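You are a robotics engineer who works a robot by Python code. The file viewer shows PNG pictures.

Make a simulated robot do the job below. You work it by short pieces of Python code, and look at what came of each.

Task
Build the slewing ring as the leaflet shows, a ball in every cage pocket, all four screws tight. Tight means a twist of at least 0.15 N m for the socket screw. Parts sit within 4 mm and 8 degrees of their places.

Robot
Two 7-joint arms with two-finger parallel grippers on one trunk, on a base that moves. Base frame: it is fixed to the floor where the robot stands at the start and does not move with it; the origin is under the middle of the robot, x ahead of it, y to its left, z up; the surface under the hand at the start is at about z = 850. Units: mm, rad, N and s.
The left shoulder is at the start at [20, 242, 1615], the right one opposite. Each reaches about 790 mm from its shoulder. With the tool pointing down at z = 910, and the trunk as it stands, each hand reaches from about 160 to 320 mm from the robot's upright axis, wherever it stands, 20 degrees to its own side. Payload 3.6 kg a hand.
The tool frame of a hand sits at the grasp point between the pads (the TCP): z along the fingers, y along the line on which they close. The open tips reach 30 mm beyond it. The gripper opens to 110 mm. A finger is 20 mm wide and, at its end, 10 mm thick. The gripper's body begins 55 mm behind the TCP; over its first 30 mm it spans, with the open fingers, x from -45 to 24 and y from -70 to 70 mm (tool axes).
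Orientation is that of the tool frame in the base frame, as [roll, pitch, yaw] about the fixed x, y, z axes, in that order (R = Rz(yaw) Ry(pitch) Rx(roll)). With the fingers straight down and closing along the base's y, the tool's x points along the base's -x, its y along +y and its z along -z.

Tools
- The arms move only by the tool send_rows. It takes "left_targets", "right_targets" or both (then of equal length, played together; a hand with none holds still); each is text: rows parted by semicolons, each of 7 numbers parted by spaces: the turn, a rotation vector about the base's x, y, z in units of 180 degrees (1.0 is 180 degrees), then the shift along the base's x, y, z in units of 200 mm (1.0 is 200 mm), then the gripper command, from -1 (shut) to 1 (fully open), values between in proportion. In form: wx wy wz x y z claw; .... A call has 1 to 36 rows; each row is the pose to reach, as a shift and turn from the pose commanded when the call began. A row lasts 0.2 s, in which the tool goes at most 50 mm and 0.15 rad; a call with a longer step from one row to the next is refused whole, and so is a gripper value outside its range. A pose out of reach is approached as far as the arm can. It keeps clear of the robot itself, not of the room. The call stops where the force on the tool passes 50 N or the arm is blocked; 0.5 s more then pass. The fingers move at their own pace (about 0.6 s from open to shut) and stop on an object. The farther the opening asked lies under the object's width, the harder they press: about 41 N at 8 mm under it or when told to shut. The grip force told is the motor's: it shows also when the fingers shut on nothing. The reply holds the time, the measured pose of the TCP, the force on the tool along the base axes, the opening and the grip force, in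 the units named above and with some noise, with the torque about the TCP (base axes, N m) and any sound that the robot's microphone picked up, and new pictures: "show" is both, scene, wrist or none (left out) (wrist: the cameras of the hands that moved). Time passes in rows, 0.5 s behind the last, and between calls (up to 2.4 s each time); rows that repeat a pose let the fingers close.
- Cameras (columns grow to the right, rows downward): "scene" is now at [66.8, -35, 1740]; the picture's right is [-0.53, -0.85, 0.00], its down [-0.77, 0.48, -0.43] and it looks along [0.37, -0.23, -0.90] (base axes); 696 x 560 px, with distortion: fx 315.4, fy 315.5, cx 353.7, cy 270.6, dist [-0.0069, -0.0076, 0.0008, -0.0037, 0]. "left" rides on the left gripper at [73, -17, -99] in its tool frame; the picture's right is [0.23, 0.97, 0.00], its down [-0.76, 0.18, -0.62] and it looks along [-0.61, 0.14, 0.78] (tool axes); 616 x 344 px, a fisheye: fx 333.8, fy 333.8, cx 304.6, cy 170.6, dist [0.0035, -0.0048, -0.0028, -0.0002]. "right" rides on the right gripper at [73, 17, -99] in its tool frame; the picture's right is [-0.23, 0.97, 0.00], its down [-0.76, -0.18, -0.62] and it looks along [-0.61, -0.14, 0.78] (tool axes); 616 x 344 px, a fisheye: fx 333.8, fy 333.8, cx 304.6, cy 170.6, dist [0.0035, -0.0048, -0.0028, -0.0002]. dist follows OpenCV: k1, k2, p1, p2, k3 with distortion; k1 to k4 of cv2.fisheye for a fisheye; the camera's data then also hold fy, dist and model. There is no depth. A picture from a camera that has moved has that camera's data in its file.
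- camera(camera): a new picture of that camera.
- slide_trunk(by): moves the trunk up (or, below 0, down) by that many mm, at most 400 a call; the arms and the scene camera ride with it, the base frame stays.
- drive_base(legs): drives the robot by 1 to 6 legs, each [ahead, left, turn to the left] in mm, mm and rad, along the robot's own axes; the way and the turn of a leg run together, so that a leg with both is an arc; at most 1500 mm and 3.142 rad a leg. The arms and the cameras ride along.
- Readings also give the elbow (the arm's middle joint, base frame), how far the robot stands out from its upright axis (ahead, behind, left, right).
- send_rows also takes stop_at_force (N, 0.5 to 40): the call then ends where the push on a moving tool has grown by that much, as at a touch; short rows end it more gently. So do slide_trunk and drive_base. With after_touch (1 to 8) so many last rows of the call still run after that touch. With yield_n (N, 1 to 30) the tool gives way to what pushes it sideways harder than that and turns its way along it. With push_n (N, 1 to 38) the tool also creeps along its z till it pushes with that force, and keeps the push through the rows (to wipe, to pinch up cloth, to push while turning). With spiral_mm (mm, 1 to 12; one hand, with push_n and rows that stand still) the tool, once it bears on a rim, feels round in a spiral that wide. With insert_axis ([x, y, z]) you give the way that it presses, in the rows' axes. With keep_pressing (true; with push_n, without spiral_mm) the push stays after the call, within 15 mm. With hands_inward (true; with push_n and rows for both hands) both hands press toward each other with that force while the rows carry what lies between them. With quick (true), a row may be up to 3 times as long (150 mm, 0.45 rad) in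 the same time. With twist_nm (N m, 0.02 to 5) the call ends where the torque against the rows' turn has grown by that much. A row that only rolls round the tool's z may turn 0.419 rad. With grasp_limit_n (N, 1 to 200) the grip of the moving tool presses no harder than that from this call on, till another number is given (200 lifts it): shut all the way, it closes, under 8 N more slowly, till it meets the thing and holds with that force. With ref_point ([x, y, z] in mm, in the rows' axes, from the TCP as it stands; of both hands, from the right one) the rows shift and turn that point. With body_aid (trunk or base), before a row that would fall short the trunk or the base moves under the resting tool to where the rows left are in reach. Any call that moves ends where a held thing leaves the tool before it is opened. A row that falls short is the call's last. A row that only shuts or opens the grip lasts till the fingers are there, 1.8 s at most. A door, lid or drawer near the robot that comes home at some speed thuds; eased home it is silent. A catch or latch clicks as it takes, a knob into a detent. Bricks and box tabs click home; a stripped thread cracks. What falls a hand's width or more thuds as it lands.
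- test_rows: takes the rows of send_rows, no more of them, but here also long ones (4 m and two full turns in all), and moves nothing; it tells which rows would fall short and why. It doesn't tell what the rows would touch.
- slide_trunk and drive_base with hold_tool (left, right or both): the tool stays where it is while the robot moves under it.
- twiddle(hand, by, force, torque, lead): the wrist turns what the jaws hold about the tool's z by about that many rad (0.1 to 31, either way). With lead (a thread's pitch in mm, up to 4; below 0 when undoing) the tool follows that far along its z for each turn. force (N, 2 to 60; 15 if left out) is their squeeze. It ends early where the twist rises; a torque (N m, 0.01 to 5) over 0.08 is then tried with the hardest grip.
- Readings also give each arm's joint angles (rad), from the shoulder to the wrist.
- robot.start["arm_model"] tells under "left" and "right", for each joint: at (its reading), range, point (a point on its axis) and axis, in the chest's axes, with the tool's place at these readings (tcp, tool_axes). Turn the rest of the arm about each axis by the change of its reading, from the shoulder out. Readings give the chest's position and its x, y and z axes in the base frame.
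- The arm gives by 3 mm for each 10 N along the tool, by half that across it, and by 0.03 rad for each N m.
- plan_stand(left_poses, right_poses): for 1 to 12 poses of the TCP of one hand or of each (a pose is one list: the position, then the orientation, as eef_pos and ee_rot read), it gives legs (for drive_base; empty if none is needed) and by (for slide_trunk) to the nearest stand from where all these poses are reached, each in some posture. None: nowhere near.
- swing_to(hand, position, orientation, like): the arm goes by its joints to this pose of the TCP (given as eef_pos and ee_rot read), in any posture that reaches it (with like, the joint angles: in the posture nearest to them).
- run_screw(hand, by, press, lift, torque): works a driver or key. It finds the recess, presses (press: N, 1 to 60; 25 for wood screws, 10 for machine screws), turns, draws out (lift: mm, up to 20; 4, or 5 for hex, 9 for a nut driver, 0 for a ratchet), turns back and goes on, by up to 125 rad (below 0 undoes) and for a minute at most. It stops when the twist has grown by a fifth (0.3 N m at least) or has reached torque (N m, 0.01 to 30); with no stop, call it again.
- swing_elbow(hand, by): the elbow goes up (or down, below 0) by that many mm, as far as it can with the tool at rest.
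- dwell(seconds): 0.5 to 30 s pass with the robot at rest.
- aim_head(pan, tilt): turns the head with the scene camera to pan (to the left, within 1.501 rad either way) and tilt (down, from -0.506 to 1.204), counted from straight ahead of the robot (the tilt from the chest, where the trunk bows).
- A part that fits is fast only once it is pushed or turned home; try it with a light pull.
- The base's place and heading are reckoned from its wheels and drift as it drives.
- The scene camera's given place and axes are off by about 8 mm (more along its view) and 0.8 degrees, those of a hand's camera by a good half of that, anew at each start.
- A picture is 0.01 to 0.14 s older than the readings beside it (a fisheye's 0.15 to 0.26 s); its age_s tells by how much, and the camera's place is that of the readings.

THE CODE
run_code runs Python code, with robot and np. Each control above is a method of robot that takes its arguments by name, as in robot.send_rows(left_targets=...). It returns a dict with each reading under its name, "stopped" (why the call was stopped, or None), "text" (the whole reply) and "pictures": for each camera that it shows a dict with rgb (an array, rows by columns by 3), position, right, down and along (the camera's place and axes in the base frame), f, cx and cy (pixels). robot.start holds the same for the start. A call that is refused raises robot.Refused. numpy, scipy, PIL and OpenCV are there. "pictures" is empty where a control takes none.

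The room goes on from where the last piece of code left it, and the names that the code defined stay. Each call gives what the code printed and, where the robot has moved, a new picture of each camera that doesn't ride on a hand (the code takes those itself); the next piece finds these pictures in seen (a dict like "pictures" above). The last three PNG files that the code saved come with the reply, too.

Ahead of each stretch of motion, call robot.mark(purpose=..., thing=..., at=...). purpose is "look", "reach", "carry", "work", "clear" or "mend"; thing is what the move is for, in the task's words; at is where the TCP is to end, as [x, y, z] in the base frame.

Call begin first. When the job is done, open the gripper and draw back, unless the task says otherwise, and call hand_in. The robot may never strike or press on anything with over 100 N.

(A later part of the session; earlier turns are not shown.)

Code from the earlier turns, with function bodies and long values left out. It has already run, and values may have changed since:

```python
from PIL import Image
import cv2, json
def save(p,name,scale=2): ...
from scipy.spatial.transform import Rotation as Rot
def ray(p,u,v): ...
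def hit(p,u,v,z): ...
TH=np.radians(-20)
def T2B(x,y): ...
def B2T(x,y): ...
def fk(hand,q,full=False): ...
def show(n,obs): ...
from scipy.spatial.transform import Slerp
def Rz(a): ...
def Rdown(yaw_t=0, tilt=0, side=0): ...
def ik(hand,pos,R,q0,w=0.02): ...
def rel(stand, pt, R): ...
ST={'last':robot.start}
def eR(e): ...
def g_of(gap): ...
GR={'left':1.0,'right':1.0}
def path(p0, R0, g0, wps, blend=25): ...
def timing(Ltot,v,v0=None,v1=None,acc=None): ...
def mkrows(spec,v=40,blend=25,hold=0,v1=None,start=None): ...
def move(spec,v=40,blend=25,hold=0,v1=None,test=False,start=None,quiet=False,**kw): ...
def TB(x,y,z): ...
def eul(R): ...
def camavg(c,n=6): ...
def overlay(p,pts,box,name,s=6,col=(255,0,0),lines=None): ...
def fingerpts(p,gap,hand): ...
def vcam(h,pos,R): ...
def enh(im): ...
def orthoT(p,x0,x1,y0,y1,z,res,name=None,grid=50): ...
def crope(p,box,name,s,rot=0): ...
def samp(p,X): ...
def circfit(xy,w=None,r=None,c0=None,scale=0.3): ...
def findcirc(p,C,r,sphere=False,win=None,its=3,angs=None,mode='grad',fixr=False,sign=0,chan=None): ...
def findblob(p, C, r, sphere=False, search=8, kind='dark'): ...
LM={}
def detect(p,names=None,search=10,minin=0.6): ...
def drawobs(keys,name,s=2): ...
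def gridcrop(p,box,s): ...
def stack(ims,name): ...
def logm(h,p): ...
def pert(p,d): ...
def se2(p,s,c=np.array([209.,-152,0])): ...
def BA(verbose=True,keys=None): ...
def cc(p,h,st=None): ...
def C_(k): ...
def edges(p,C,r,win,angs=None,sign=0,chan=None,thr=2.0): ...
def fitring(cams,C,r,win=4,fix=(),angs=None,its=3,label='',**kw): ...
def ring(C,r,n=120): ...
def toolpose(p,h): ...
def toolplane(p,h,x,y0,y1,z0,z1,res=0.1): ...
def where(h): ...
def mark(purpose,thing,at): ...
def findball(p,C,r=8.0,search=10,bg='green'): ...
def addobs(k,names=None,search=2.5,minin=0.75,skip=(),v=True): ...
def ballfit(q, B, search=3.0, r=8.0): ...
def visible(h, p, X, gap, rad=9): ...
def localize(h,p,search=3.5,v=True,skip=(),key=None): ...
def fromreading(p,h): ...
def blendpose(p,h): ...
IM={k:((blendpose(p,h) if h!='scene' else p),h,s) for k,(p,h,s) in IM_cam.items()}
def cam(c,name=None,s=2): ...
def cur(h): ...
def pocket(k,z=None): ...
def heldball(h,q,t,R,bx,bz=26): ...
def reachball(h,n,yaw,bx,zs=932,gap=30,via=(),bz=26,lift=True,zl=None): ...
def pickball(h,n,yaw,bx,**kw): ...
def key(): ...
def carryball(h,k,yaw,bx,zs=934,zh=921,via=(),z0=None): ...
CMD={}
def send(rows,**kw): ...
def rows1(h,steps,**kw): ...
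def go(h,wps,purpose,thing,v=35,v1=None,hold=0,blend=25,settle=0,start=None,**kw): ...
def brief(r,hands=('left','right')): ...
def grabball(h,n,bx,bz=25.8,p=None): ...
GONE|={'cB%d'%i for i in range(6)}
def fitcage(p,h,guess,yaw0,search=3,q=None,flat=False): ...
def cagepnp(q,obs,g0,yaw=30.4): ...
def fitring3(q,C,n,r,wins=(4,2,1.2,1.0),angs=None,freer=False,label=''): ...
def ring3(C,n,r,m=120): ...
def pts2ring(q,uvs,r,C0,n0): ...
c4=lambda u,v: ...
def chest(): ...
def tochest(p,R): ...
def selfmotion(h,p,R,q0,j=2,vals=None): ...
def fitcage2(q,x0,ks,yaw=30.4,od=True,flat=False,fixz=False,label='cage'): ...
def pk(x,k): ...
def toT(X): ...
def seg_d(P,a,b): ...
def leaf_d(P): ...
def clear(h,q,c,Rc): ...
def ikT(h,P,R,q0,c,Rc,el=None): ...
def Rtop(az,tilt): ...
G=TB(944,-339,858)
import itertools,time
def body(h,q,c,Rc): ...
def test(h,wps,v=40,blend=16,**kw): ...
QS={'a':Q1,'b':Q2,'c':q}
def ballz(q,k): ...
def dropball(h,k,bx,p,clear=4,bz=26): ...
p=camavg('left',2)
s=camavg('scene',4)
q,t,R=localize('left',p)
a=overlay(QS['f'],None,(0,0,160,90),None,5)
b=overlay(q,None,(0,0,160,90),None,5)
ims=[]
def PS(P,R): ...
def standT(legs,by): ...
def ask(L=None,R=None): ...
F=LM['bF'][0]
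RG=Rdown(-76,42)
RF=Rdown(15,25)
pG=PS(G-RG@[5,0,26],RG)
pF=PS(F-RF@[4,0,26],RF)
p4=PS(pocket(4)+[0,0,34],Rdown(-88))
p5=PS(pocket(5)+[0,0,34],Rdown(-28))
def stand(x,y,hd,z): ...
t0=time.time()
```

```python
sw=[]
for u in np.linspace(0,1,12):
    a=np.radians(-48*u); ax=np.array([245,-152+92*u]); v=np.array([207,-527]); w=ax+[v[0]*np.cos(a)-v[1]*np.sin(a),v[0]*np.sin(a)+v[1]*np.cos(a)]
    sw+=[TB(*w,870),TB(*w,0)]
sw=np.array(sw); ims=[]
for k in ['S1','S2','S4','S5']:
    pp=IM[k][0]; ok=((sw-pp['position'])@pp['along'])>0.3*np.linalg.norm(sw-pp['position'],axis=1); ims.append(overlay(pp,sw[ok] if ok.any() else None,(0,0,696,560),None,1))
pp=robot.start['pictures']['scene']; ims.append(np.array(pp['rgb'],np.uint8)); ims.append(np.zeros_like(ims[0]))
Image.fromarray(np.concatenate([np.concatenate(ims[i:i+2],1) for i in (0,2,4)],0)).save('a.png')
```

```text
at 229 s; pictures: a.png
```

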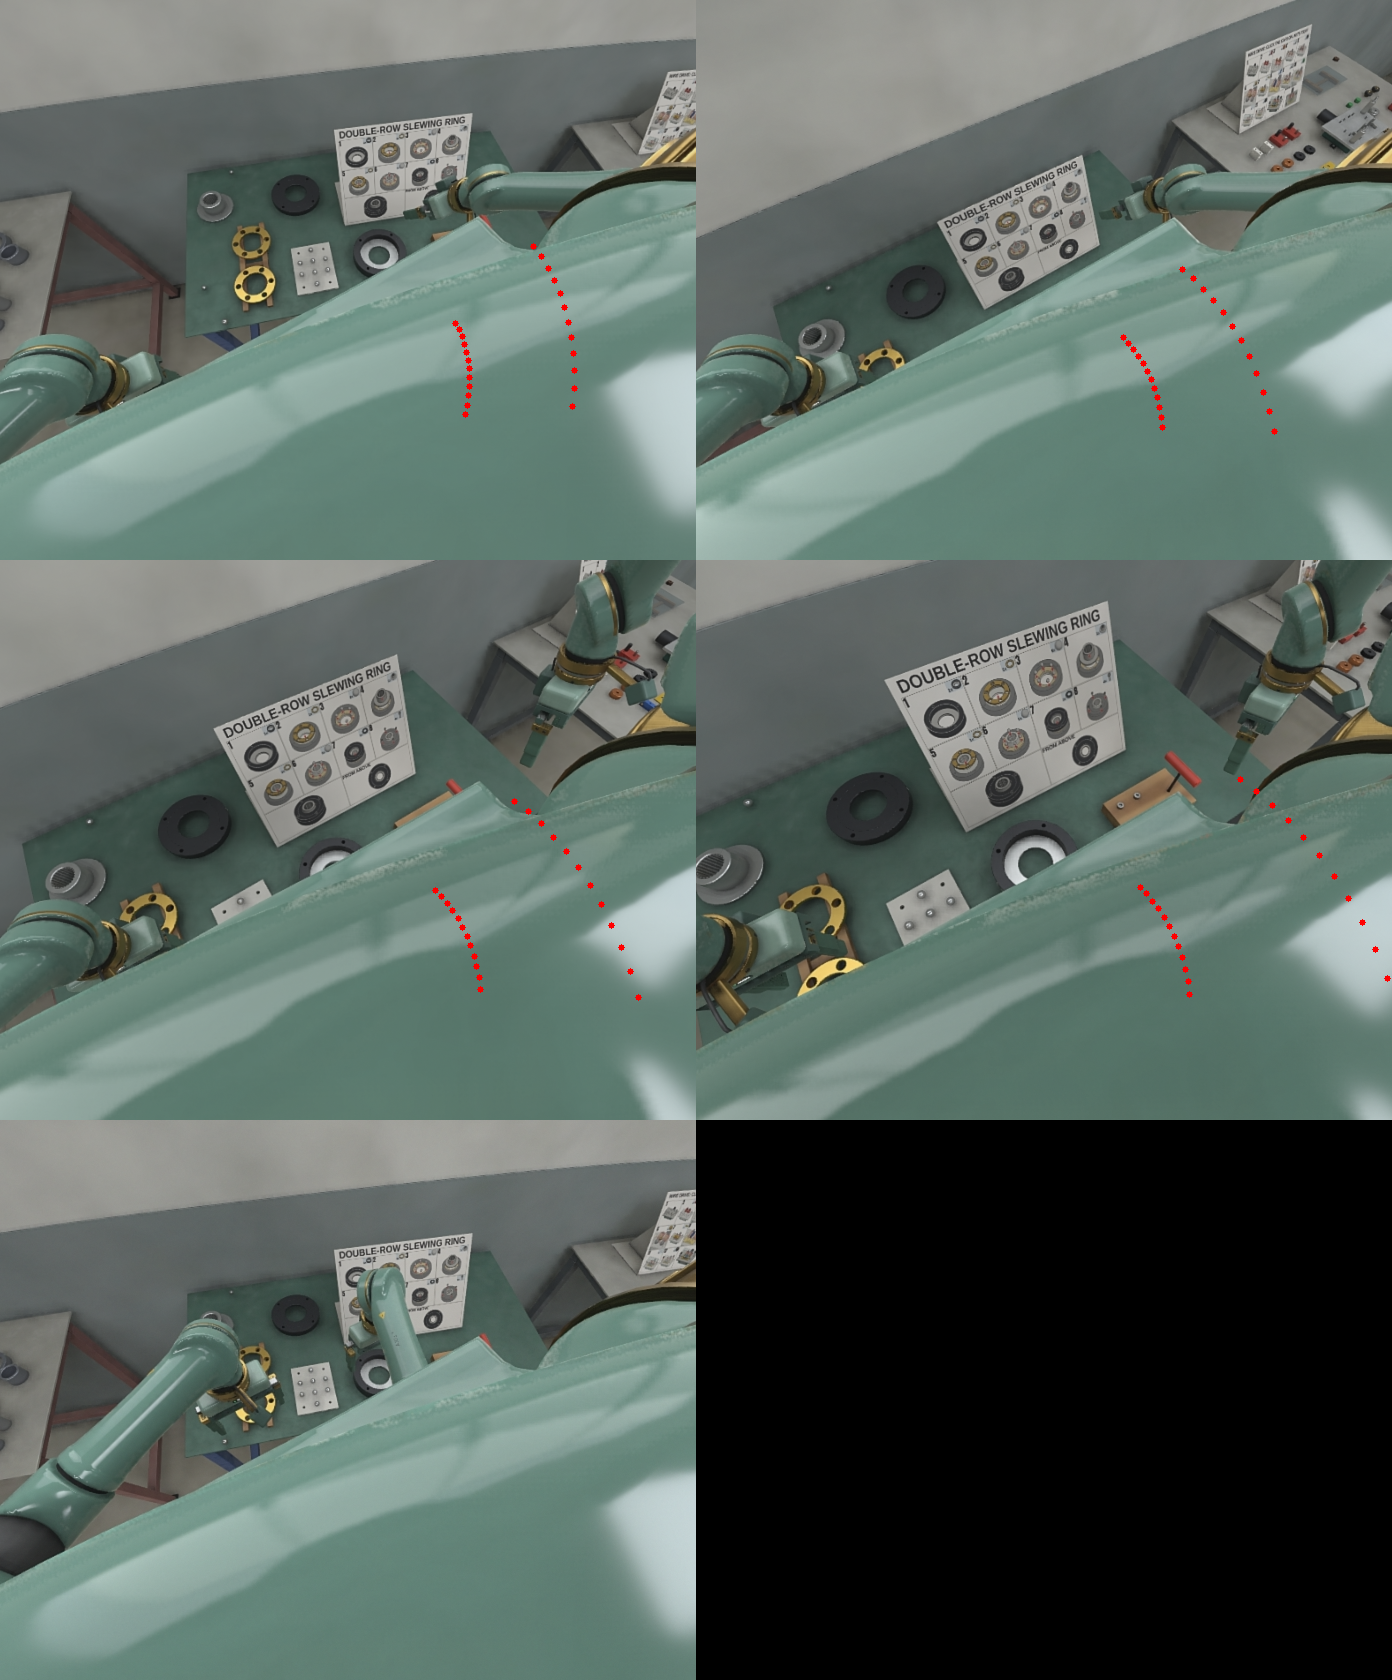

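```python
t,R=cur('left'); g=GR['left']
r=go('left',[(np.r_[t[:2],970],R,g),(TB(570,-70,990),Rdown(-50,4),g_of(26)),(TB(830,190,990),Rdown(8,20),g_of(34))],'reach','ball',v=42,v1=10,blend=18)
def legto(x,y,hd):
    x0,y0,h0=ST['last']['robot x, y, heading']; d=np.array(T2B(x,y))-[x0,y0]; d=Rz(-h0)[:2,:2]@d; t_=TH+np.radians(hd)-h0
    M=np.array([[np.sin(t_),-(1-np.cos(t_))],[1-np.cos(t_),np.sin(t_)]])/t_ if abs(t_)>1e-4 else np.eye(2)
    a=np.linalg.solve(M,d); return [float(a[0]),float(a[1]),float(t_)]
leg=legto(243,-60,-48); print(leg,standT([leg],0))
mark('reach','ball',TB(830,190,990))
r=robot.drive_base(legs=[leg],hold_tool='left'); ST['last']=r; CMD.clear(); brief(r); print(standT([],0),r['stopped'])
pr=cam('right','a.png',1); p=cam('left','l.png',1)
```

```text
err T [ 0.1  1.9 -0.5] len 471
left T [829.5 191.  988.8] ypr [  7.9 -19.9   0.1] F_T [0.  0.2 0. ] M_T [ 0.02 -0.02  0.01] gap 33.4 gf 0.1 q [ 1.08  0.74 -1.32  1.19  1.38 -1.23  1.01] t 232.3
[-41.24985279784783, 85.45993208572587, -0.8248238913561442] (array([243., -60.]), np.float64(-48.0), 1367)
left T [825.3 191.8 991. ] ypr [  8.8 -19.9   0.2] F_T [-0.1 -0.4  0.4] M_T [0.02 0.02 0.01] gap 33.4 gf 0.1 q [ 0.69  1.82 -1.6   1.94  0.97 -0.67  1.85] t 239.4
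right T [ 3.0000e-01 -5.7230e+02  1.1018e+03] ypr [-31.9  10.1  -0.3] F_T [0.6 1.1 0.2] M_T [ 0.02 -0.02  0.02] gap 109.9 gf 0.0 q [-0.56  2.56 -0.74  2.09 -0.47  0.38  2.22] t 239.4
(array([245., -65.]), np.float64(-47.7), 1367) None
at 239 s; pictures: scene, a.png, l.png
```

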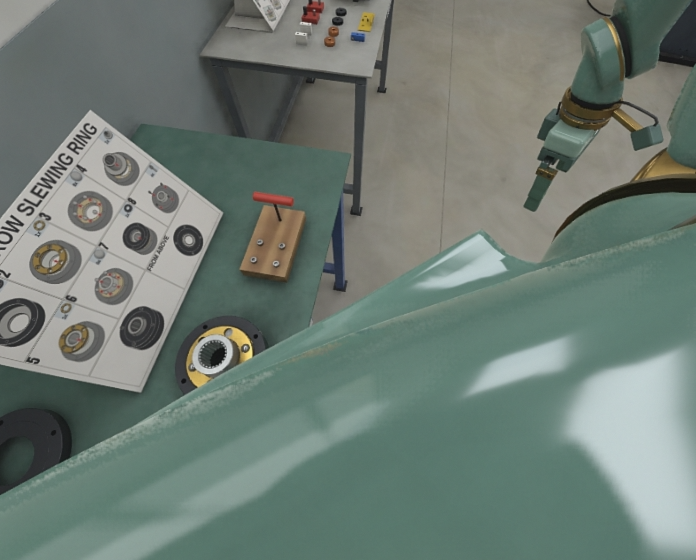

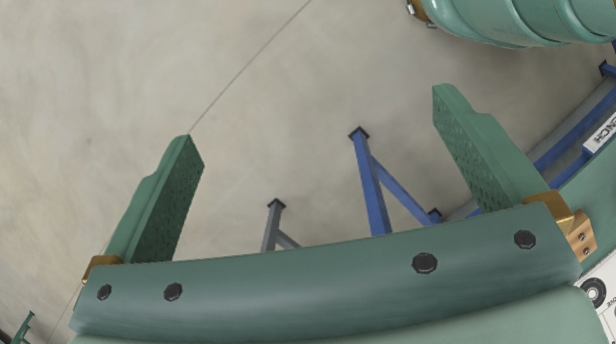

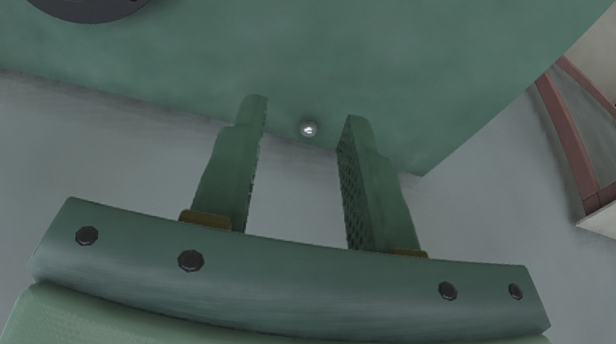

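```python
r=robot.dwell(seconds=0.5) if False else ST['last']
s=camavg('scene',8); QS['s2']=cc(s,'scene')
p=camavg('left',5); q=cc(p,'left'); t,R=toolpose(p,'left')
o=findball(q,LM['bF'][0],search=12); print(o)
F=hit(q,*o['uv'],858); print('F',np.round(toT(F),1))
for uv in [(20,75),(100,93),(200,119),(300,145),(400,171),(423,177)]: print(uv,np.round(toT(hit(q,*uv,850)),1))
crope(p,(200,80,460,200),'o.png',5)
print(np.round(toT(ST['last']['left_elbow'])))
```

```text
{'C': array([ 983.24340601, -105.29874036,  856.96181336]), 'r': np.float64(8.12164093210072), 'uv': array([308.02279785, 128.53201986]), 'inl': 0.9375, 'mmpp': np.float64(0.9445223731264367), 'score': 137.77976989746094}
F [958.8 236.9 858. ]
(20, 75) [1005.3  -90.8  850. ]
(100, 93) [1001.5   23.2  850. ]
(200, 119) [1000.4  135.9  850. ]
(300, 145) [996.9 242.4 850. ]
(400, 171) [990. 363. 850.]
(423, 177) [987.7 395.7 850. ]
[ 649.  311. 1405.]
at 239 s; pictures: o.png
```

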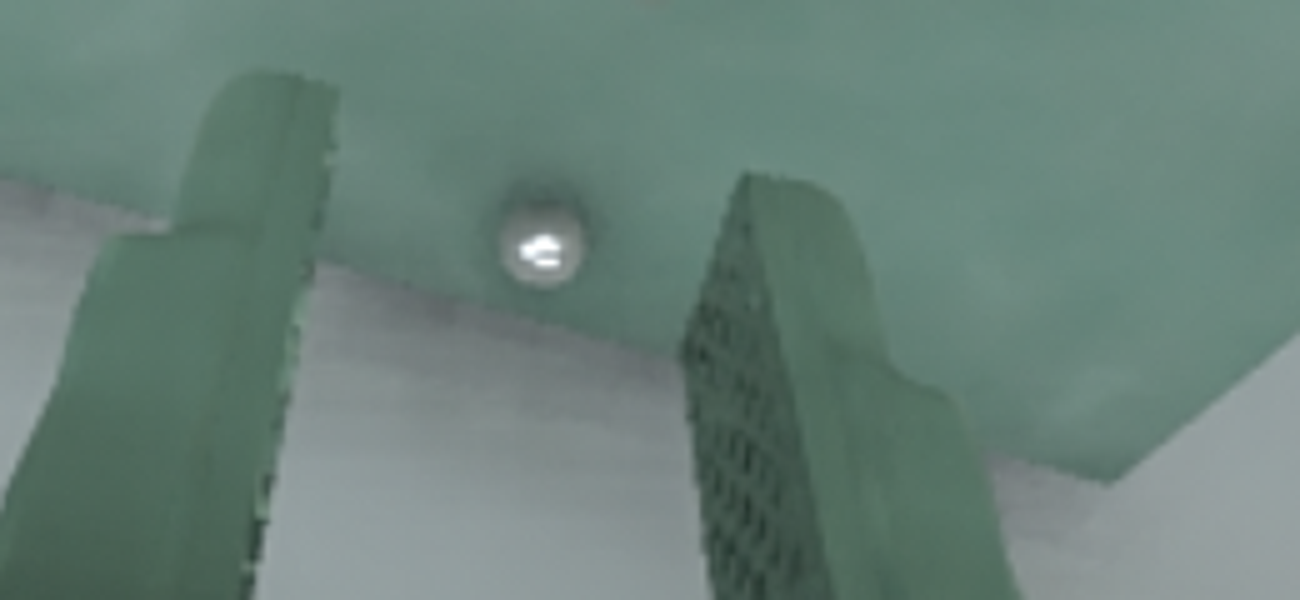

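```python
RF=Rdown(8,20); tp=F-RF@[4,0,27]
r=go('left',[(tp-RF[:,2]*30+[0,0,14],RF,g_of(32)),(tp+[0,0,8],RF,g_of(32))],'reach','ball',v=38,v1=5,blend=16,settle=0.5)
p=camavg('left',4); q=cc(p,'left'); t,R=toolpose(p,'left'); save(p,'l.png',2)
o=findball(q,F,search=7); print(o)
F=hit(q,*o['uv'],858); print('F',np.round(toT(F),1),'in tool',np.round(R.T@(F-t),1))
o2=findball(q,F,search=2); print('r',o2['r'])
```

```text
err T [-1.   1.3 -0.8] len 168
   settled err T [-0.7  1.2 -1.1]
left T [952.7 237.3 891.6] ypr [  7.8 -20.1   0.2] F_T [0.  0.2 0.3] M_T [-0.03 -0.01  0.  ] gap 32.6 gf 0.1 q [ 0.57  1.36 -1.52  0.99  1.82 -0.43  0.77] t 241.8
{'C': array([ 981.96618422, -104.07815387,  857.87134342]), 'r': np.float64(7.988805519805528), 'uv': array([307.22847447, 108.0046382 ]), 'inl': 0.6666666666666666, 'mmpp': np.float64(0.43770246434099347), 'score': 97.82796478271484}
F [958.2 238.  858. ] in tool [ 6.3  0.2 33.4]
r 7.977106730160958
at 242 s; pictures: scene, l.png
```

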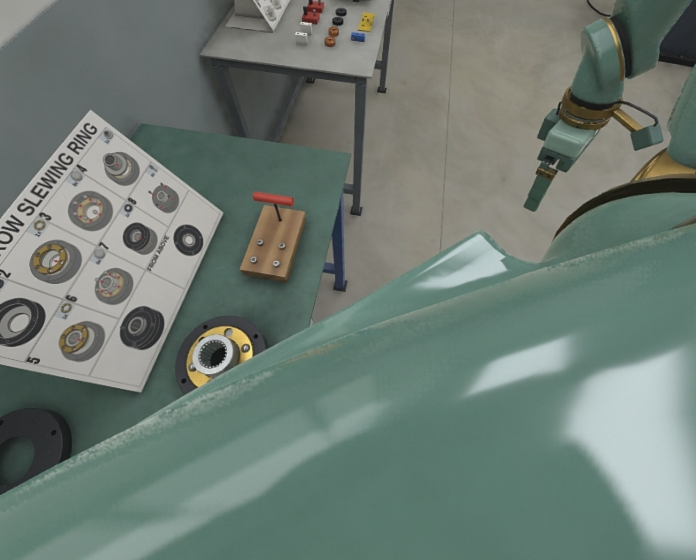

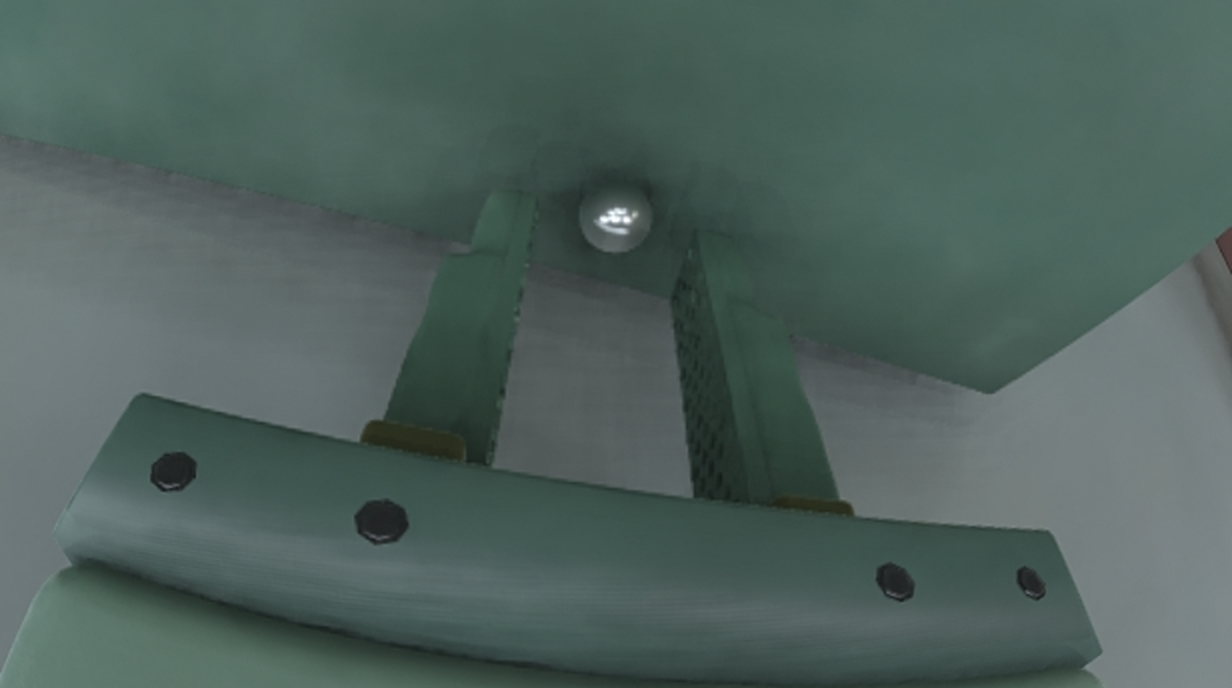

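```python
d=F-(t+R@[4,0,26.6]); print(np.round(toT(d),1)); mark('reach','ball',t+d)
r=rows1('left',[(*(d*0.55),28),(*d,24)],stop_at_force=5)
p=camavg('left',3); q=cc(p,'left'); t,R=toolpose(p,'left')
o=findball(q,F,search=4); b=R.T@(hit(q,*o['uv'],858)-t); print(np.round(b,1),o['r'],o['inl'])
if b[2]<28.3 and abs(b[1])<2.5:
    r=rows1('left',[(0,0,0,11)]); GONE.add('bF')
```

```text
[ 0.1  0.3 -7.2]
   err T [ 0.1  0.1 -2. ] len 7
left T [953.6 236.6 883.5] ypr [  7.8 -20.1   0.2] F_T [ 0.4 -0.1  0.2] M_T [-0.01  0.03 -0.02] gap 23.7 gf 0.0 q [ 0.55  1.33 -1.51  0.96  1.84 -0.42  0.74] t 242.6
[ 1.7  3.8 26.9] 6.108213809910934 0.22916666666666666
at 243 s; pictures: scene
```

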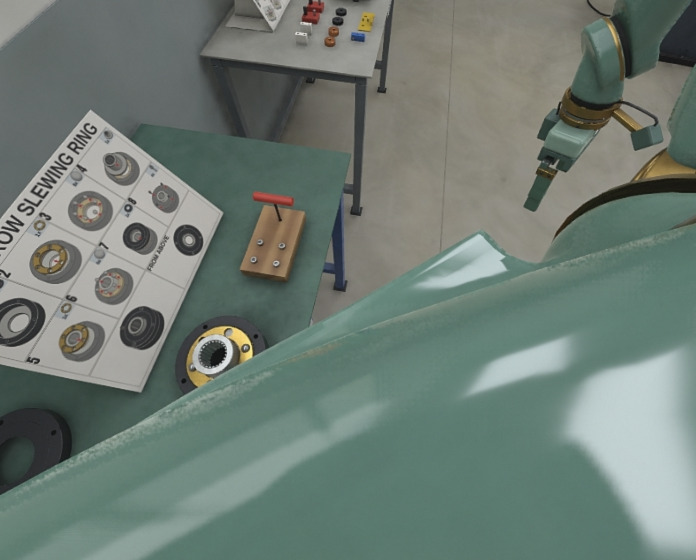

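```python
p=camavg('left',5); q=cc(p,'left'); t,R=toolpose(p,'left')
o=ballfit(q,F,4); print(o); b=R.T@(hit(q,*o['uv'],858)-t); print(np.round(b,1), np.round(R.T@(F-t),1))
pe=dict(q); pe['rgb']=enh(q['rgb']); overlay(pe,np.array([F,o['C']]),(230,70,390,170),'o.png',7)
```

```text
{'C': array([ 981.33010081, -104.47323921,  857.44255606]), 'uv': array([305.21006533, 119.9154798 ]), 'score': 5.419146424531936, 'ratio': 1.850070103314691, 'mmpp': np.float64(0.42218490929471225)}
[ 4.5 -0.2 25.9] [ 3.5  0.4 26.2]
at 243 s; pictures: o.png
```

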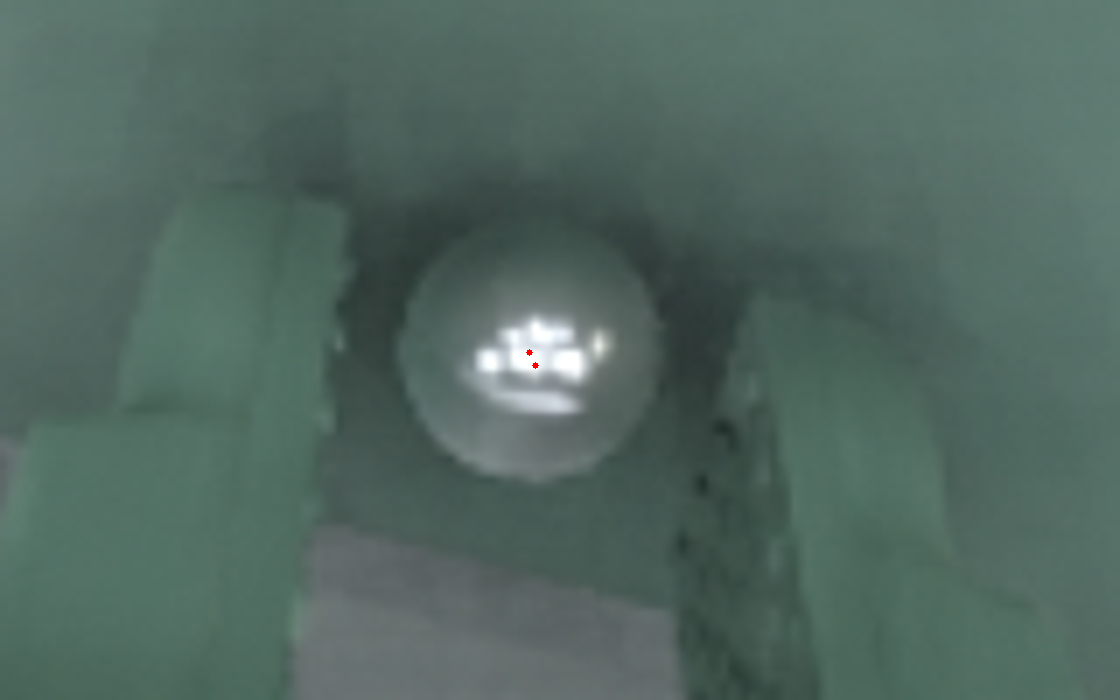

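```python
r=rows1('left',[(0,0,0,11)]); GONE.add('bF'); assert 13<r['left_finger_gap']<18.5
def simpath(h,wps,n=5,q0=None,start=None,stand_=None,v=True):
    c,Rc=stand_ or chest(); qq=np.array(ST['last'][h+'_joint angles']) if q0 is None else np.array(q0); t,R=start or cur(h); mins={}
    for w in wps:
        sl=Slerp([0,1],Rot.from_matrix([R,w[1]]))
        for u in np.linspace(0,1,n+1)[1:]:
            qq,e=ikT(h,t+(w[0]-t)*u,sl(u).as_matrix(),qq,c,Rc)
            for k,vv in clear(h,qq,c,Rc).items(): mins[k]=np.minimum(mins.get(k,vv),vv)
        t,R=w[0],w[1]
        if v: print(np.round(toT(t)),np.round(qq,2),'e %.3f'%e,'elbow',np.round(toT(c+Rc@fk(h,qq,True)[2][3])))
    print({k:np.round(x).astype(int).tolist() for k,x in mins.items()}); return qq
t,R=cur('left'); g=GR['left']; Rg=Rdown(-34); tp=pocket(5)-Rg@np.array([4.5,0,0])
W=[(t+np.r_[T2B(-12,0),35],R,g),(TB(830,150,975),Rdown(-3,12),g),(TB(600,-90,980),Rdown(-28,0),g),(np.r_[tp[:2],976],Rg,g),(np.r_[tp[:2],960],Rg,g)]
simpath('left',W); print(test('left',W))
```

```text
err T [-0.2  1.6 -1.2] len 0
left T [953.3 238.1 884.3] ypr [  7.9 -19.9   0.3] F_T [-0.   0.6  0. ] M_T [0.02 0.03 0.02] gap 14.5 gf 15.9 q [ 0.55  1.34 -1.51  0.96  1.84 -0.42  0.74] t 243.2
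[941. 237. 919.] [ 0.6   1.47 -1.53  1.17  1.65 -0.45  0.96] e 0.000 elbow [ 691.  262. 1317.]
[830. 150. 975.] [ 0.64  1.71 -1.47  1.84  1.32 -0.71  1.39] e 0.000 elbow [ 668.  294. 1381.]
[600. -90. 980.] [ 0.8   1.08 -1.46  2.29  1.38 -1.64  2.09] e 0.000 elbow [ 718.  164. 1244.]
[ 565. -235.  976.] [ 0.96  0.59 -1.47  1.93  1.54 -1.81  2.13] e 0.000 elbow [ 702.   18. 1203.]
[ 565. -235.  960.] [ 0.92  0.59 -1.48  1.89  1.49 -1.78  2.09] e 0.000 elbow [ 698.   19. 1195.]
{'upper': [129, 226, 285], 'fore': [121, 73, 174], 'wrist': [108, 49, 116], 'hand': [87, 32, 85], 'cam': [173, 122, 91]}
(19, 'every row is in reach')
at 243 s; pictures: scene
```

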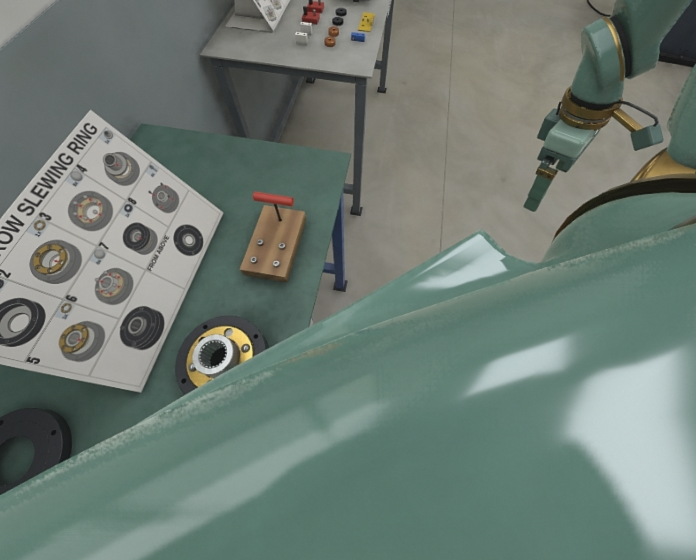

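```python
r=go('left',W,'carry','ball',v=42,v1=5,blend=16,settle=0.5)
p=camavg('left',4); save(p,'l.png',2)
q,t,R=localize('left',p,search=8); b=heldball('left',q,t,R,4.5)
overlay(q,np.concatenate([ring(pocket(k),8.45,24) for k in range(6)]+[ring(LM['h%d'%i][0],4.5,16) for i in range(4)]+[ring(TB(520,-209.1,924.2),34.2,80)]),(100,0,520,180),'o.png',3)
```

```text
err T [-0.9  2.3 -1. ] len 615
   settled err T [-0.8  2.4 -1.1]
left T [ 565.5 -232.8  960.1] ypr [-34.   -0.1  -0.1] F_T [ 0.1  0.4 -0.5] M_T [-0.01 -0.   -0.02] gap 14.5 gf 16.0 q [ 0.95  0.6  -1.5   1.91  1.5  -1.76  2.1 ] t 248.0
loc {'h0': 0.1, 'th3': 0.2} dTCP [ 0.6  -0.86 -0.12] drot [-0.0002 -0.0008 -0.0022] TCP T [ 565.82 -233.58  960.29]
held ball x 4.3 score 23.0
at 248 s; pictures: scene, l.png, o.png
```

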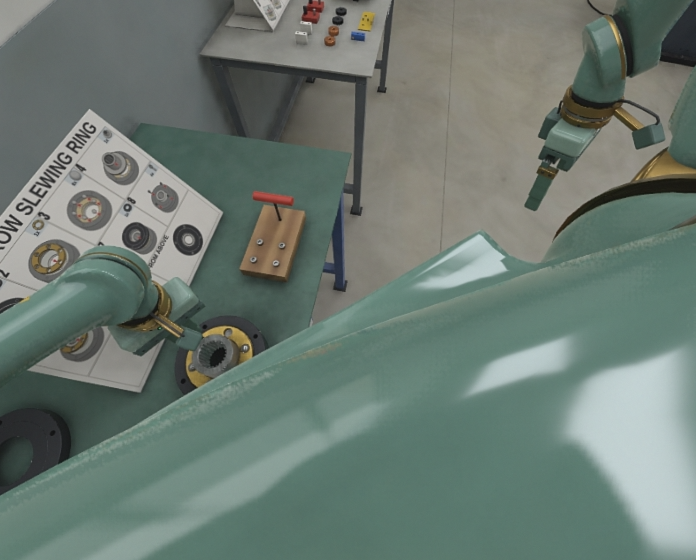

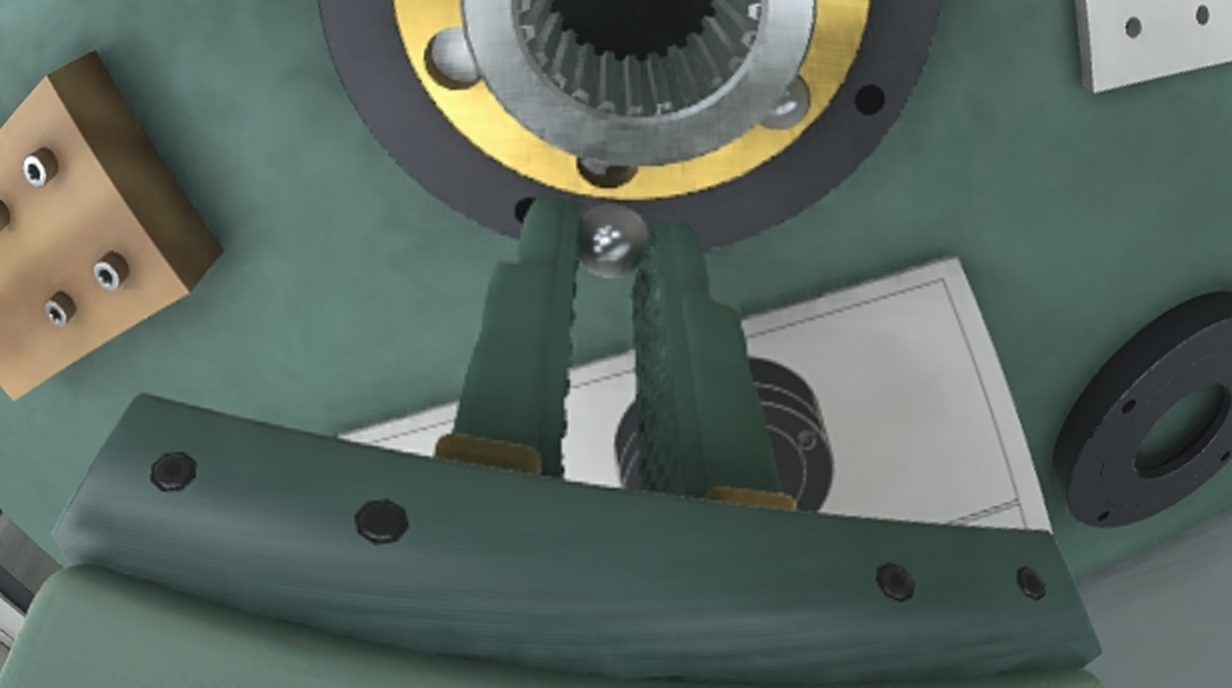

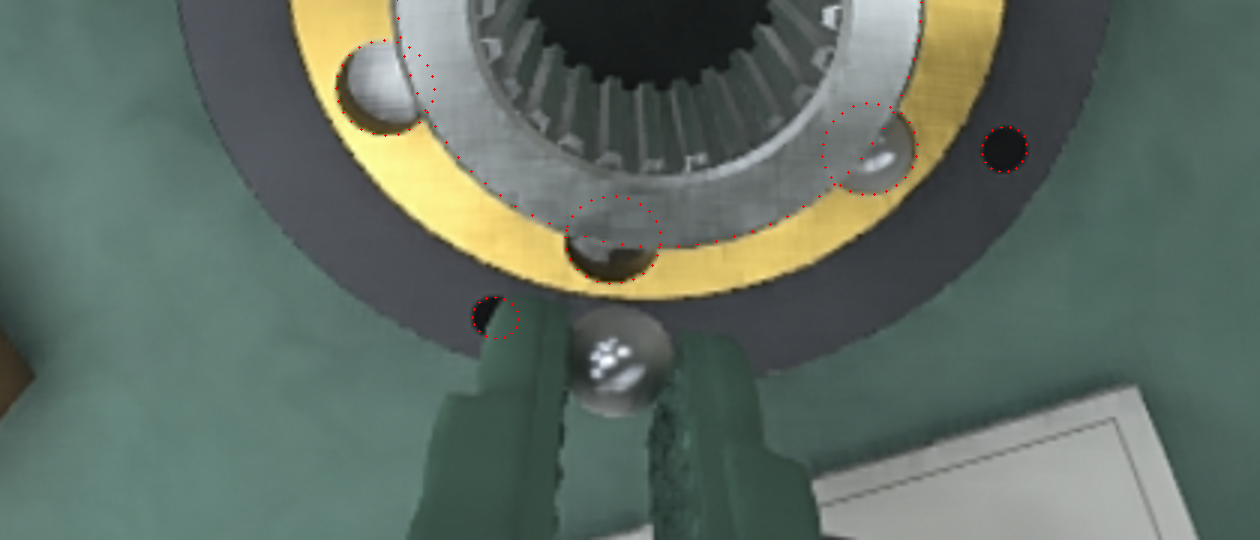

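```python
QS['h']=q
dropball('left',5,4.3,p,clear=4)
p=camavg('left',3); save(p,'l.png',2); QS['i']=localize('left',p)[0]
t,R=cur('left'); g=GR['left']
RG=Rdown(-77,42); tpG=G-RG@[5,0,26]
W1=[(np.r_[t[:2],972],R,g),(TB(610,-110,980),Rdown(-45,5),g_of(28)),(TB(760,-20,975),Rdown(-60,22),g_of(32)),(TB(880,-40,950),Rdown(-70,36),g_of(32))]
qa=simpath('left',W1); print(test('left',W1))
st=stand(245,-65,-47.7,1170); qb=simpath('left',[W1[-1]],q0=qa,start=W1[-1][:2],stand_=st,n=1)
W2=[(TB(915,-150,925),RG,0),(TB(930,-260,905),RG,0),(tpG,RG,0)]
qc=simpath('left',W2,q0=qb,start=W1[-1][:2],stand_=st)
```

```text
loc {'h0': 0.1, 'th3': 0.2} dTCP [ 0.6  -0.86 -0.12] drot [-0.0002 -0.0008 -0.0022] TCP T [ 565.82 -233.58  960.29]
held ball x 4.3 score 23.0
shift T [-0.59 -0.91] -35.3
   err T [0.2 1.3 0.1] len 35
left T [ 566.  -234.9  926. ] ypr [-34.   -0.1  -0.1] F_T [-1.4 -0.1 -0.8] M_T [ 0.01 -0.02  0.  ] gap 14.5 gf 16.5 q [ 0.88  0.56 -1.51  1.81  1.4  -1.68  2.03] t 250.0
   err T [-0.2  1.   0.9] len 0
left T [ 565.5 -235.2  926.8] ypr [-34.   -0.1  -0.1] F_T [-0.5 -0.8  1. ] M_T [0.01 0.   0.01] gap 20.6 gf 0.0 q [ 0.88  0.56 -1.51  1.81  1.41 -1.68  2.03] t 250.8
loc {'h0': 0.2, 'th3': 0.2} dTCP [ 0.04 -1.24 -0.64] drot [-0.     -0.0004 -0.0023] TCP T [ 564.98 -235.98  925.76]
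[ 565. -235.  972.] [ 0.97  0.6  -1.5   1.93  1.53 -1.79  2.13] e 0.000 elbow [ 705.   16. 1203.]
[ 610. -110.  980.] [ 0.86  1.06 -1.51  2.28  1.29 -1.62  1.82] e 0.000 elbow [ 721.  153. 1244.]
[760. -20. 975.] [ 0.78  1.53 -1.52  2.08  0.97 -0.71  0.9 ] e 0.000 elbow [ 691.  264. 1333.]
[880. -40. 950.] [ 0.69  1.36 -1.38  1.51  1.94 -0.31 -0.53] e 0.000 elbow [ 704.  234. 1294.]
{'upper': [127, 223, 276], 'fore': [117, 117, 208], 'wrist': [86, 100, 157], 'hand': [64, 78, 130], 'cam': [155, 152, 115]}
(14, 'every row is in reach')
[880. -40. 950.] [ 0.81  1.83 -1.07  1.97  2.01 -0.64 -0.19] e 0.000 elbow [ 679.  275. 1218.]
{'upper': [297, 266, 258], 'fore': [146, 117, 208], 'wrist': [122, 100, 157], 'hand': [106, 78, 130], 'cam': [178, 152, 115]}
[ 915. -150.  925.] [ 0.88  1.42 -0.98  1.71  1.9  -0.78 -0.19] e 0.000 elbow [ 733.  211. 1128.]
[ 930. -260.  905.] [ 1.04  1.05 -1.02  1.45  1.7  -0.92 -0.03] e 0.000 elbow [ 759.  114. 1074.]
[ 941. -326.  881.] [ 1.12  0.81 -1.04  1.17  1.66 -0.93 -0.1 ] e 0.000 elbow [ 758.   41. 1053.]
{'upper': [103, 185, 143], 'fore': [37, 47, 126], 'wrist': [41, 32, 79], 'hand': [31, 15, 55], 'cam': [29, 79, 31]}
at 251 s; pictures: scene, l.png
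```

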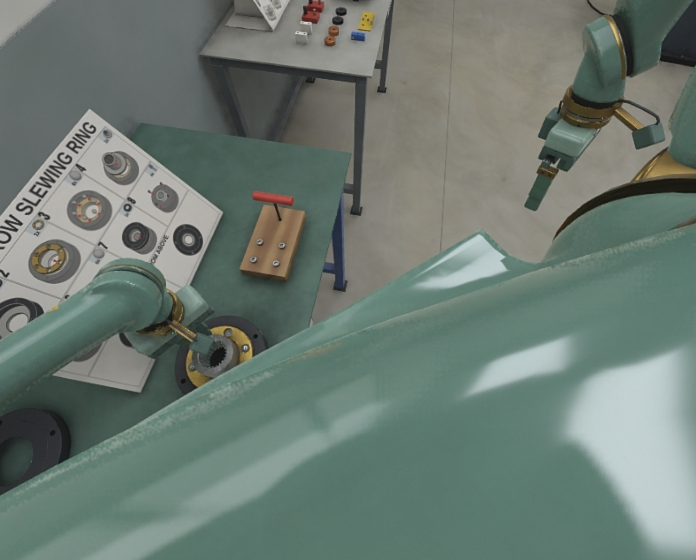

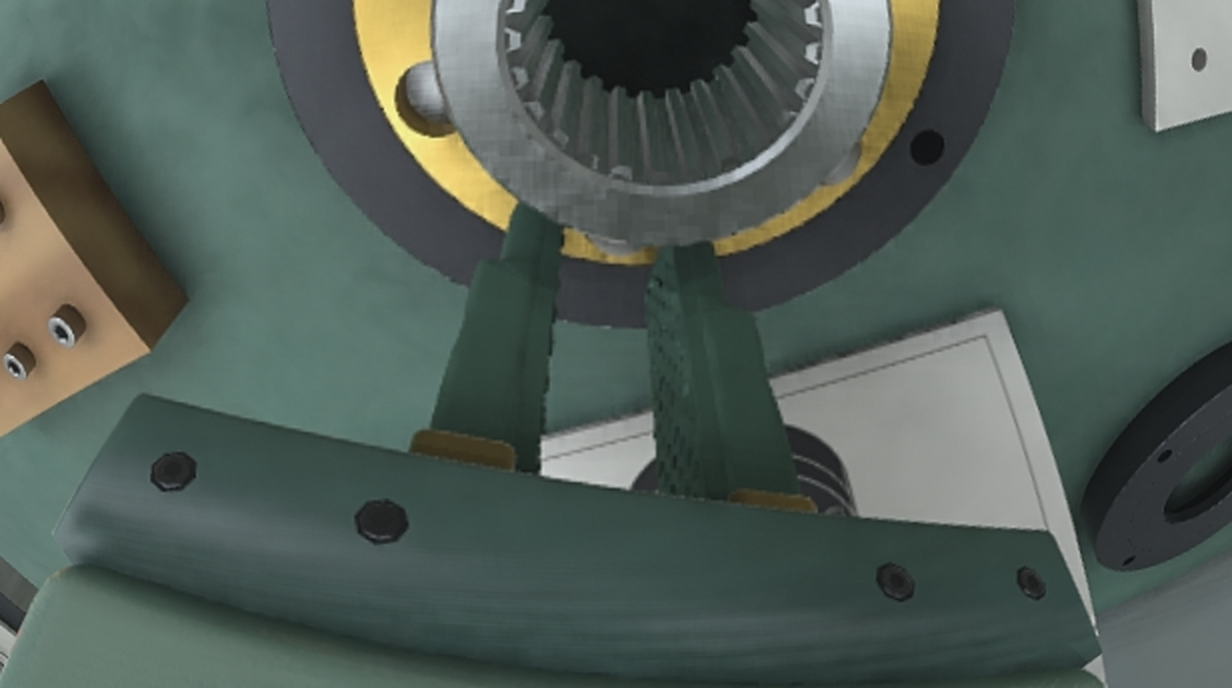

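```python
W1=[(np.r_[t[:2],972],R,g),(TB(610,-110,980),Rdown(-45,5),g_of(28)),(TB(760,-15,975),Rdown(-62,17),g_of(32)),(TB(885,-40,960),Rdown(-76,30),g_of(32))]
r=go('left',W1,'reach','ball',v=42,v1=10,blend=20)
mark('reach','ball',TB(885,-40,960))
r=robot.slide_trunk(by=-197,hold_tool='left'); ST['last']=r; CMD.clear(); brief(r); print(r['chest position'],r['chest axes'],np.round(toT(r['left_elbow'])),r['stopped'])
p=camavg('left',6); save(p,'l.png',2); q=cc(p,'left')
```

```text
err T [ 1.  -0.9  1.2] len 376
left T [886.8 -42.4 960.7] ypr [-75.9 -30.1  -0.1] F_T [ 0.1 -0.3  0.9] M_T [ 0.04  0.01 -0.01] gap 31.4 gf 0.1 q [ 0.75  1.34 -1.35  1.47  1.95 -0.56 -0.5 ] t 254.2
left T [887.7 -41.7 959.5] ypr [-75.9 -30.1   0. ] F_T [-0.1 -0.4  0.3] M_T [-0.04 -0.   -0.01] gap 31.4 gf 0.1 q [ 1.07  1.77 -1.16  1.92  2.07 -0.95 -0.18] t 257.6
right T [ 1.000e-01 -5.730e+02  9.071e+02] ypr [-31.9  10.1  -0.3] F_T [-0.4 -0.4 -0.6] M_T [-0.03 -0.05  0.  ] gap 109.9 gf 0.0 q [-0.39  2.56 -0.88  2.19 -0.35  0.26  2.08] t 257.6
[230.2, -195.8, 1172.2] [[0.3798, -0.9109, -0.1615], [0.923, 0.3848, -0.0001], [0.0622, -0.149, 0.9869]] [ 687.  270. 1201.] None
at 258 s; pictures: scene, l.png
```

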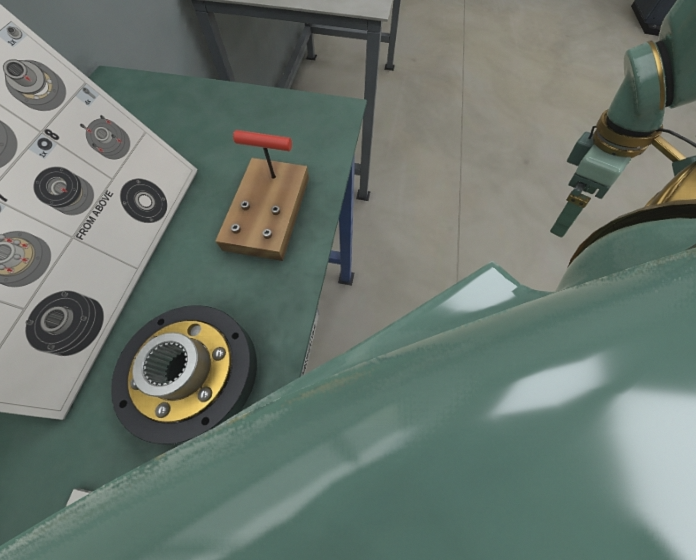

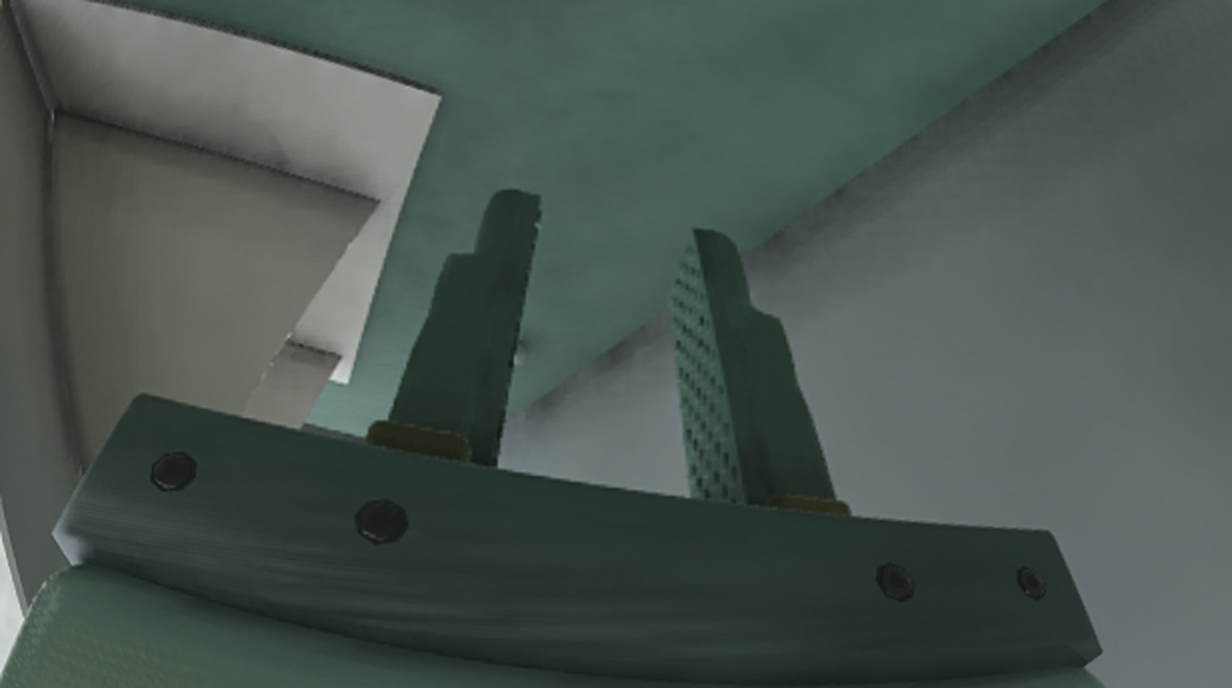

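```python
s=camavg('scene',8); QS['s3']=cc(s,'scene'); QS['j']=q
for nm,uv,z in [('ball',(256,176),858),('plate corner',(220.5,47.5),852),('plate far',(174,191),852),('strut foot',(189.5,100),852),('strut2 foot',(170,178),852),('wall',(550,1),850),('wall',(450,74),850),('wall',(378,122),850),('wall',(325,160),850),('wall',(258,209),850)]:
    print(nm,np.round(toT(hit(q,*uv,z)),1))
for uv in [(147,167),(122,207)]:
    d=toT(ray(q,*uv)); o=toT(q['position']); print('strut edge',np.round(o+d*(-207-o[1])/d[1]))
RG=Rdown(-77,42); tpG=G-RG@[5,0,26]
W2=[(TB(912,-150,930),Rdown(-77,38),0),(TB(928,-255,908),RG,0),(tpG,RG,0)]
qc=simpath('left',W2); print(test('left',[(w[0],w[1],g_of(32)) for w in W2]))
crope(p,(200,120,340,220),'o.png',7)
```

```text
ball [ 944.6 -336.5  858. ]
plate corner [ 847.8 -124.1  852. ]
plate far [ 847.4 -541.4  852. ]
strut foot [ 837.1 -208.5  852. ]
strut2 foot [ 835.5 -466.6  852. ]
wall [994.6  33.9 850. ]
wall [997.7 -58.1 850. ]
wall [ 996.6 -145.7  850. ]
wall [ 998.8 -249.4  850. ]
wall [1007.2 -526.7  850. ]
strut edge [ 819. -207.  924.]
strut edge [ 808. -207.  961.]
[ 912. -150.  930.] [ 1.08  1.44 -1.14  1.75  1.87 -0.85 -0.09] e 0.000 elbow [ 740.  207. 1139.]
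[ 928. -255.  908.] [ 1.15  1.12 -1.15  1.52  1.71 -0.85 -0.01] e 0.000 elbow [ 767.  123. 1091.]
[ 941. -326.  881.] [ 1.2   0.86 -1.16  1.23  1.68 -0.86 -0.07] e 0.000 elbow [ 770.   46. 1066.]
{'upper': [108, 174, 156], 'fore': [40, 47, 126], 'wrist': [40, 32, 79], 'hand': [30, 15, 55], 'cam': [29, 78, 31]}
(10, 'every row is in reach')
at 258 s; pictures: scene, o.png
```

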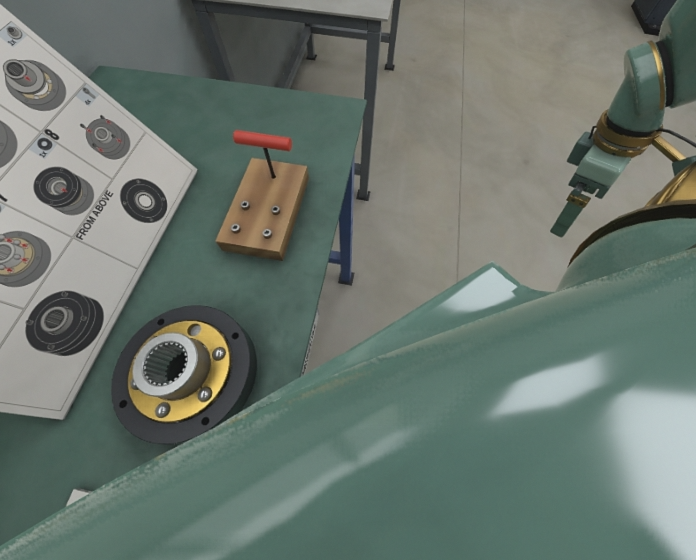

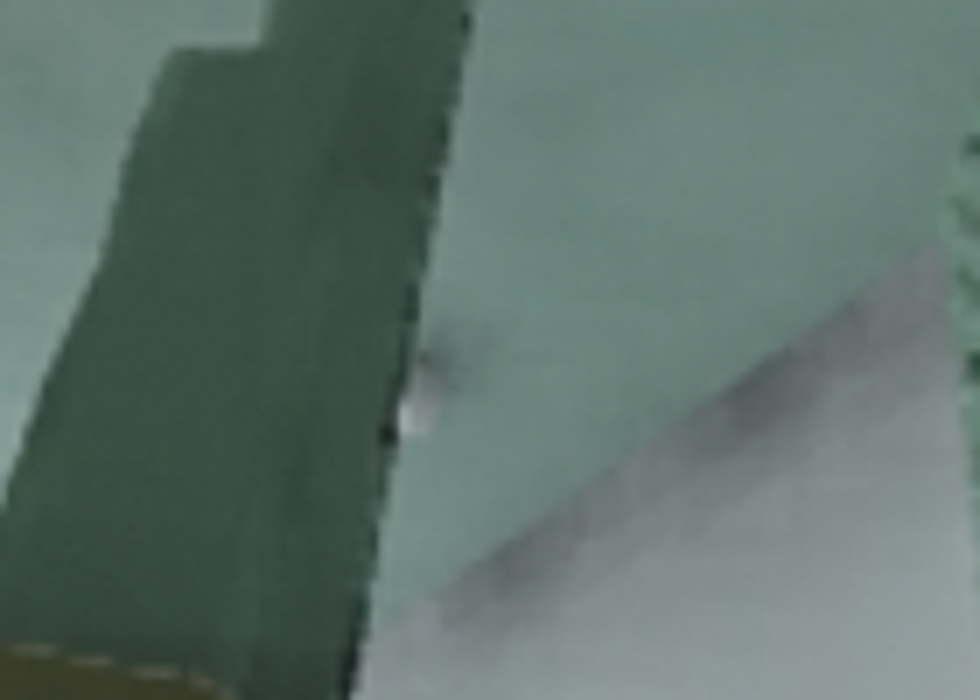

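```python
G=TB(944.6,-336.5,858); RG=Rdown(-72,42); tpG=G-RG@[5,0,26]
W2=[(TB(910,-140,935),Rdown(-74,38),g_of(34)),(tpG+np.r_[T2B(-12,62),24],RG,g_of(34))]
r=go('left',W2,'reach','ball',v=32,v1=5,blend=25,settle=0.5); print('elbow',np.round(toT(r['left_elbow'])))
p=camavg('left',5); save(p,'l.png',2); q=cc(p,'left'); t,R=toolpose(p,'left'); QS['k']=q
o=findball(q,G,search=10); o2=ballfit(q,G,9); print(o,o2)
for oo in (o,o2):
    if oo: print(np.round(toT(hit(q,*oo['uv'],858)),1))
qc=simpath('left',[(tpG,RG,0)])
```

```text
err T [ 0.8 -0.2 -1.4] len 231
   settled err T [ 0.3 -1.5 -0.6]
left T [ 928.6 -262.9  904.1] ypr [-71.9 -41.7  -0.5] F_T [-0.6  0.7  0.5] M_T [ 0.04  0.   -0.02] gap 34.2 gf 0.0 q [ 1.11  1.09 -1.1   1.54  1.58 -0.87  0.17] t 260.6
elbow [ 765.  118. 1085.]
{'C': array([ 773.95271436, -638.97495854,  857.1750004 ]), 'r': np.float64(7.908662434212889), 'uv': array([285.72999171, 111.00024495]), 'inl': 0.6666666666666666, 'mmpp': np.float64(0.6154264022440724), 'score': 97.75936889648438} {'C': array([ 773.96895273, -639.01371809,  857.29368723]), 'uv': array([285.71724945, 111.2045196 ]), 'score': 5.249273947874705, 'ratio': 1.813022435173013, 'mmpp': np.float64(0.6154147356170218)}
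[ 945.  -333.6  858. ]
[ 945.2 -334.   858. ]
[ 940. -323.  881.] [ 1.16  0.87 -1.12  1.29  1.53 -0.86  0.12] e 0.000 elbow [ 768.   52. 1060.]
{'upper': [114, 176, 150], 'fore': [30, 58, 126], 'wrist': [32, 41, 79], 'hand': [25, 18, 55], 'cam': [17, 90, 31]}
at 261 s; pictures: scene, l.png
```

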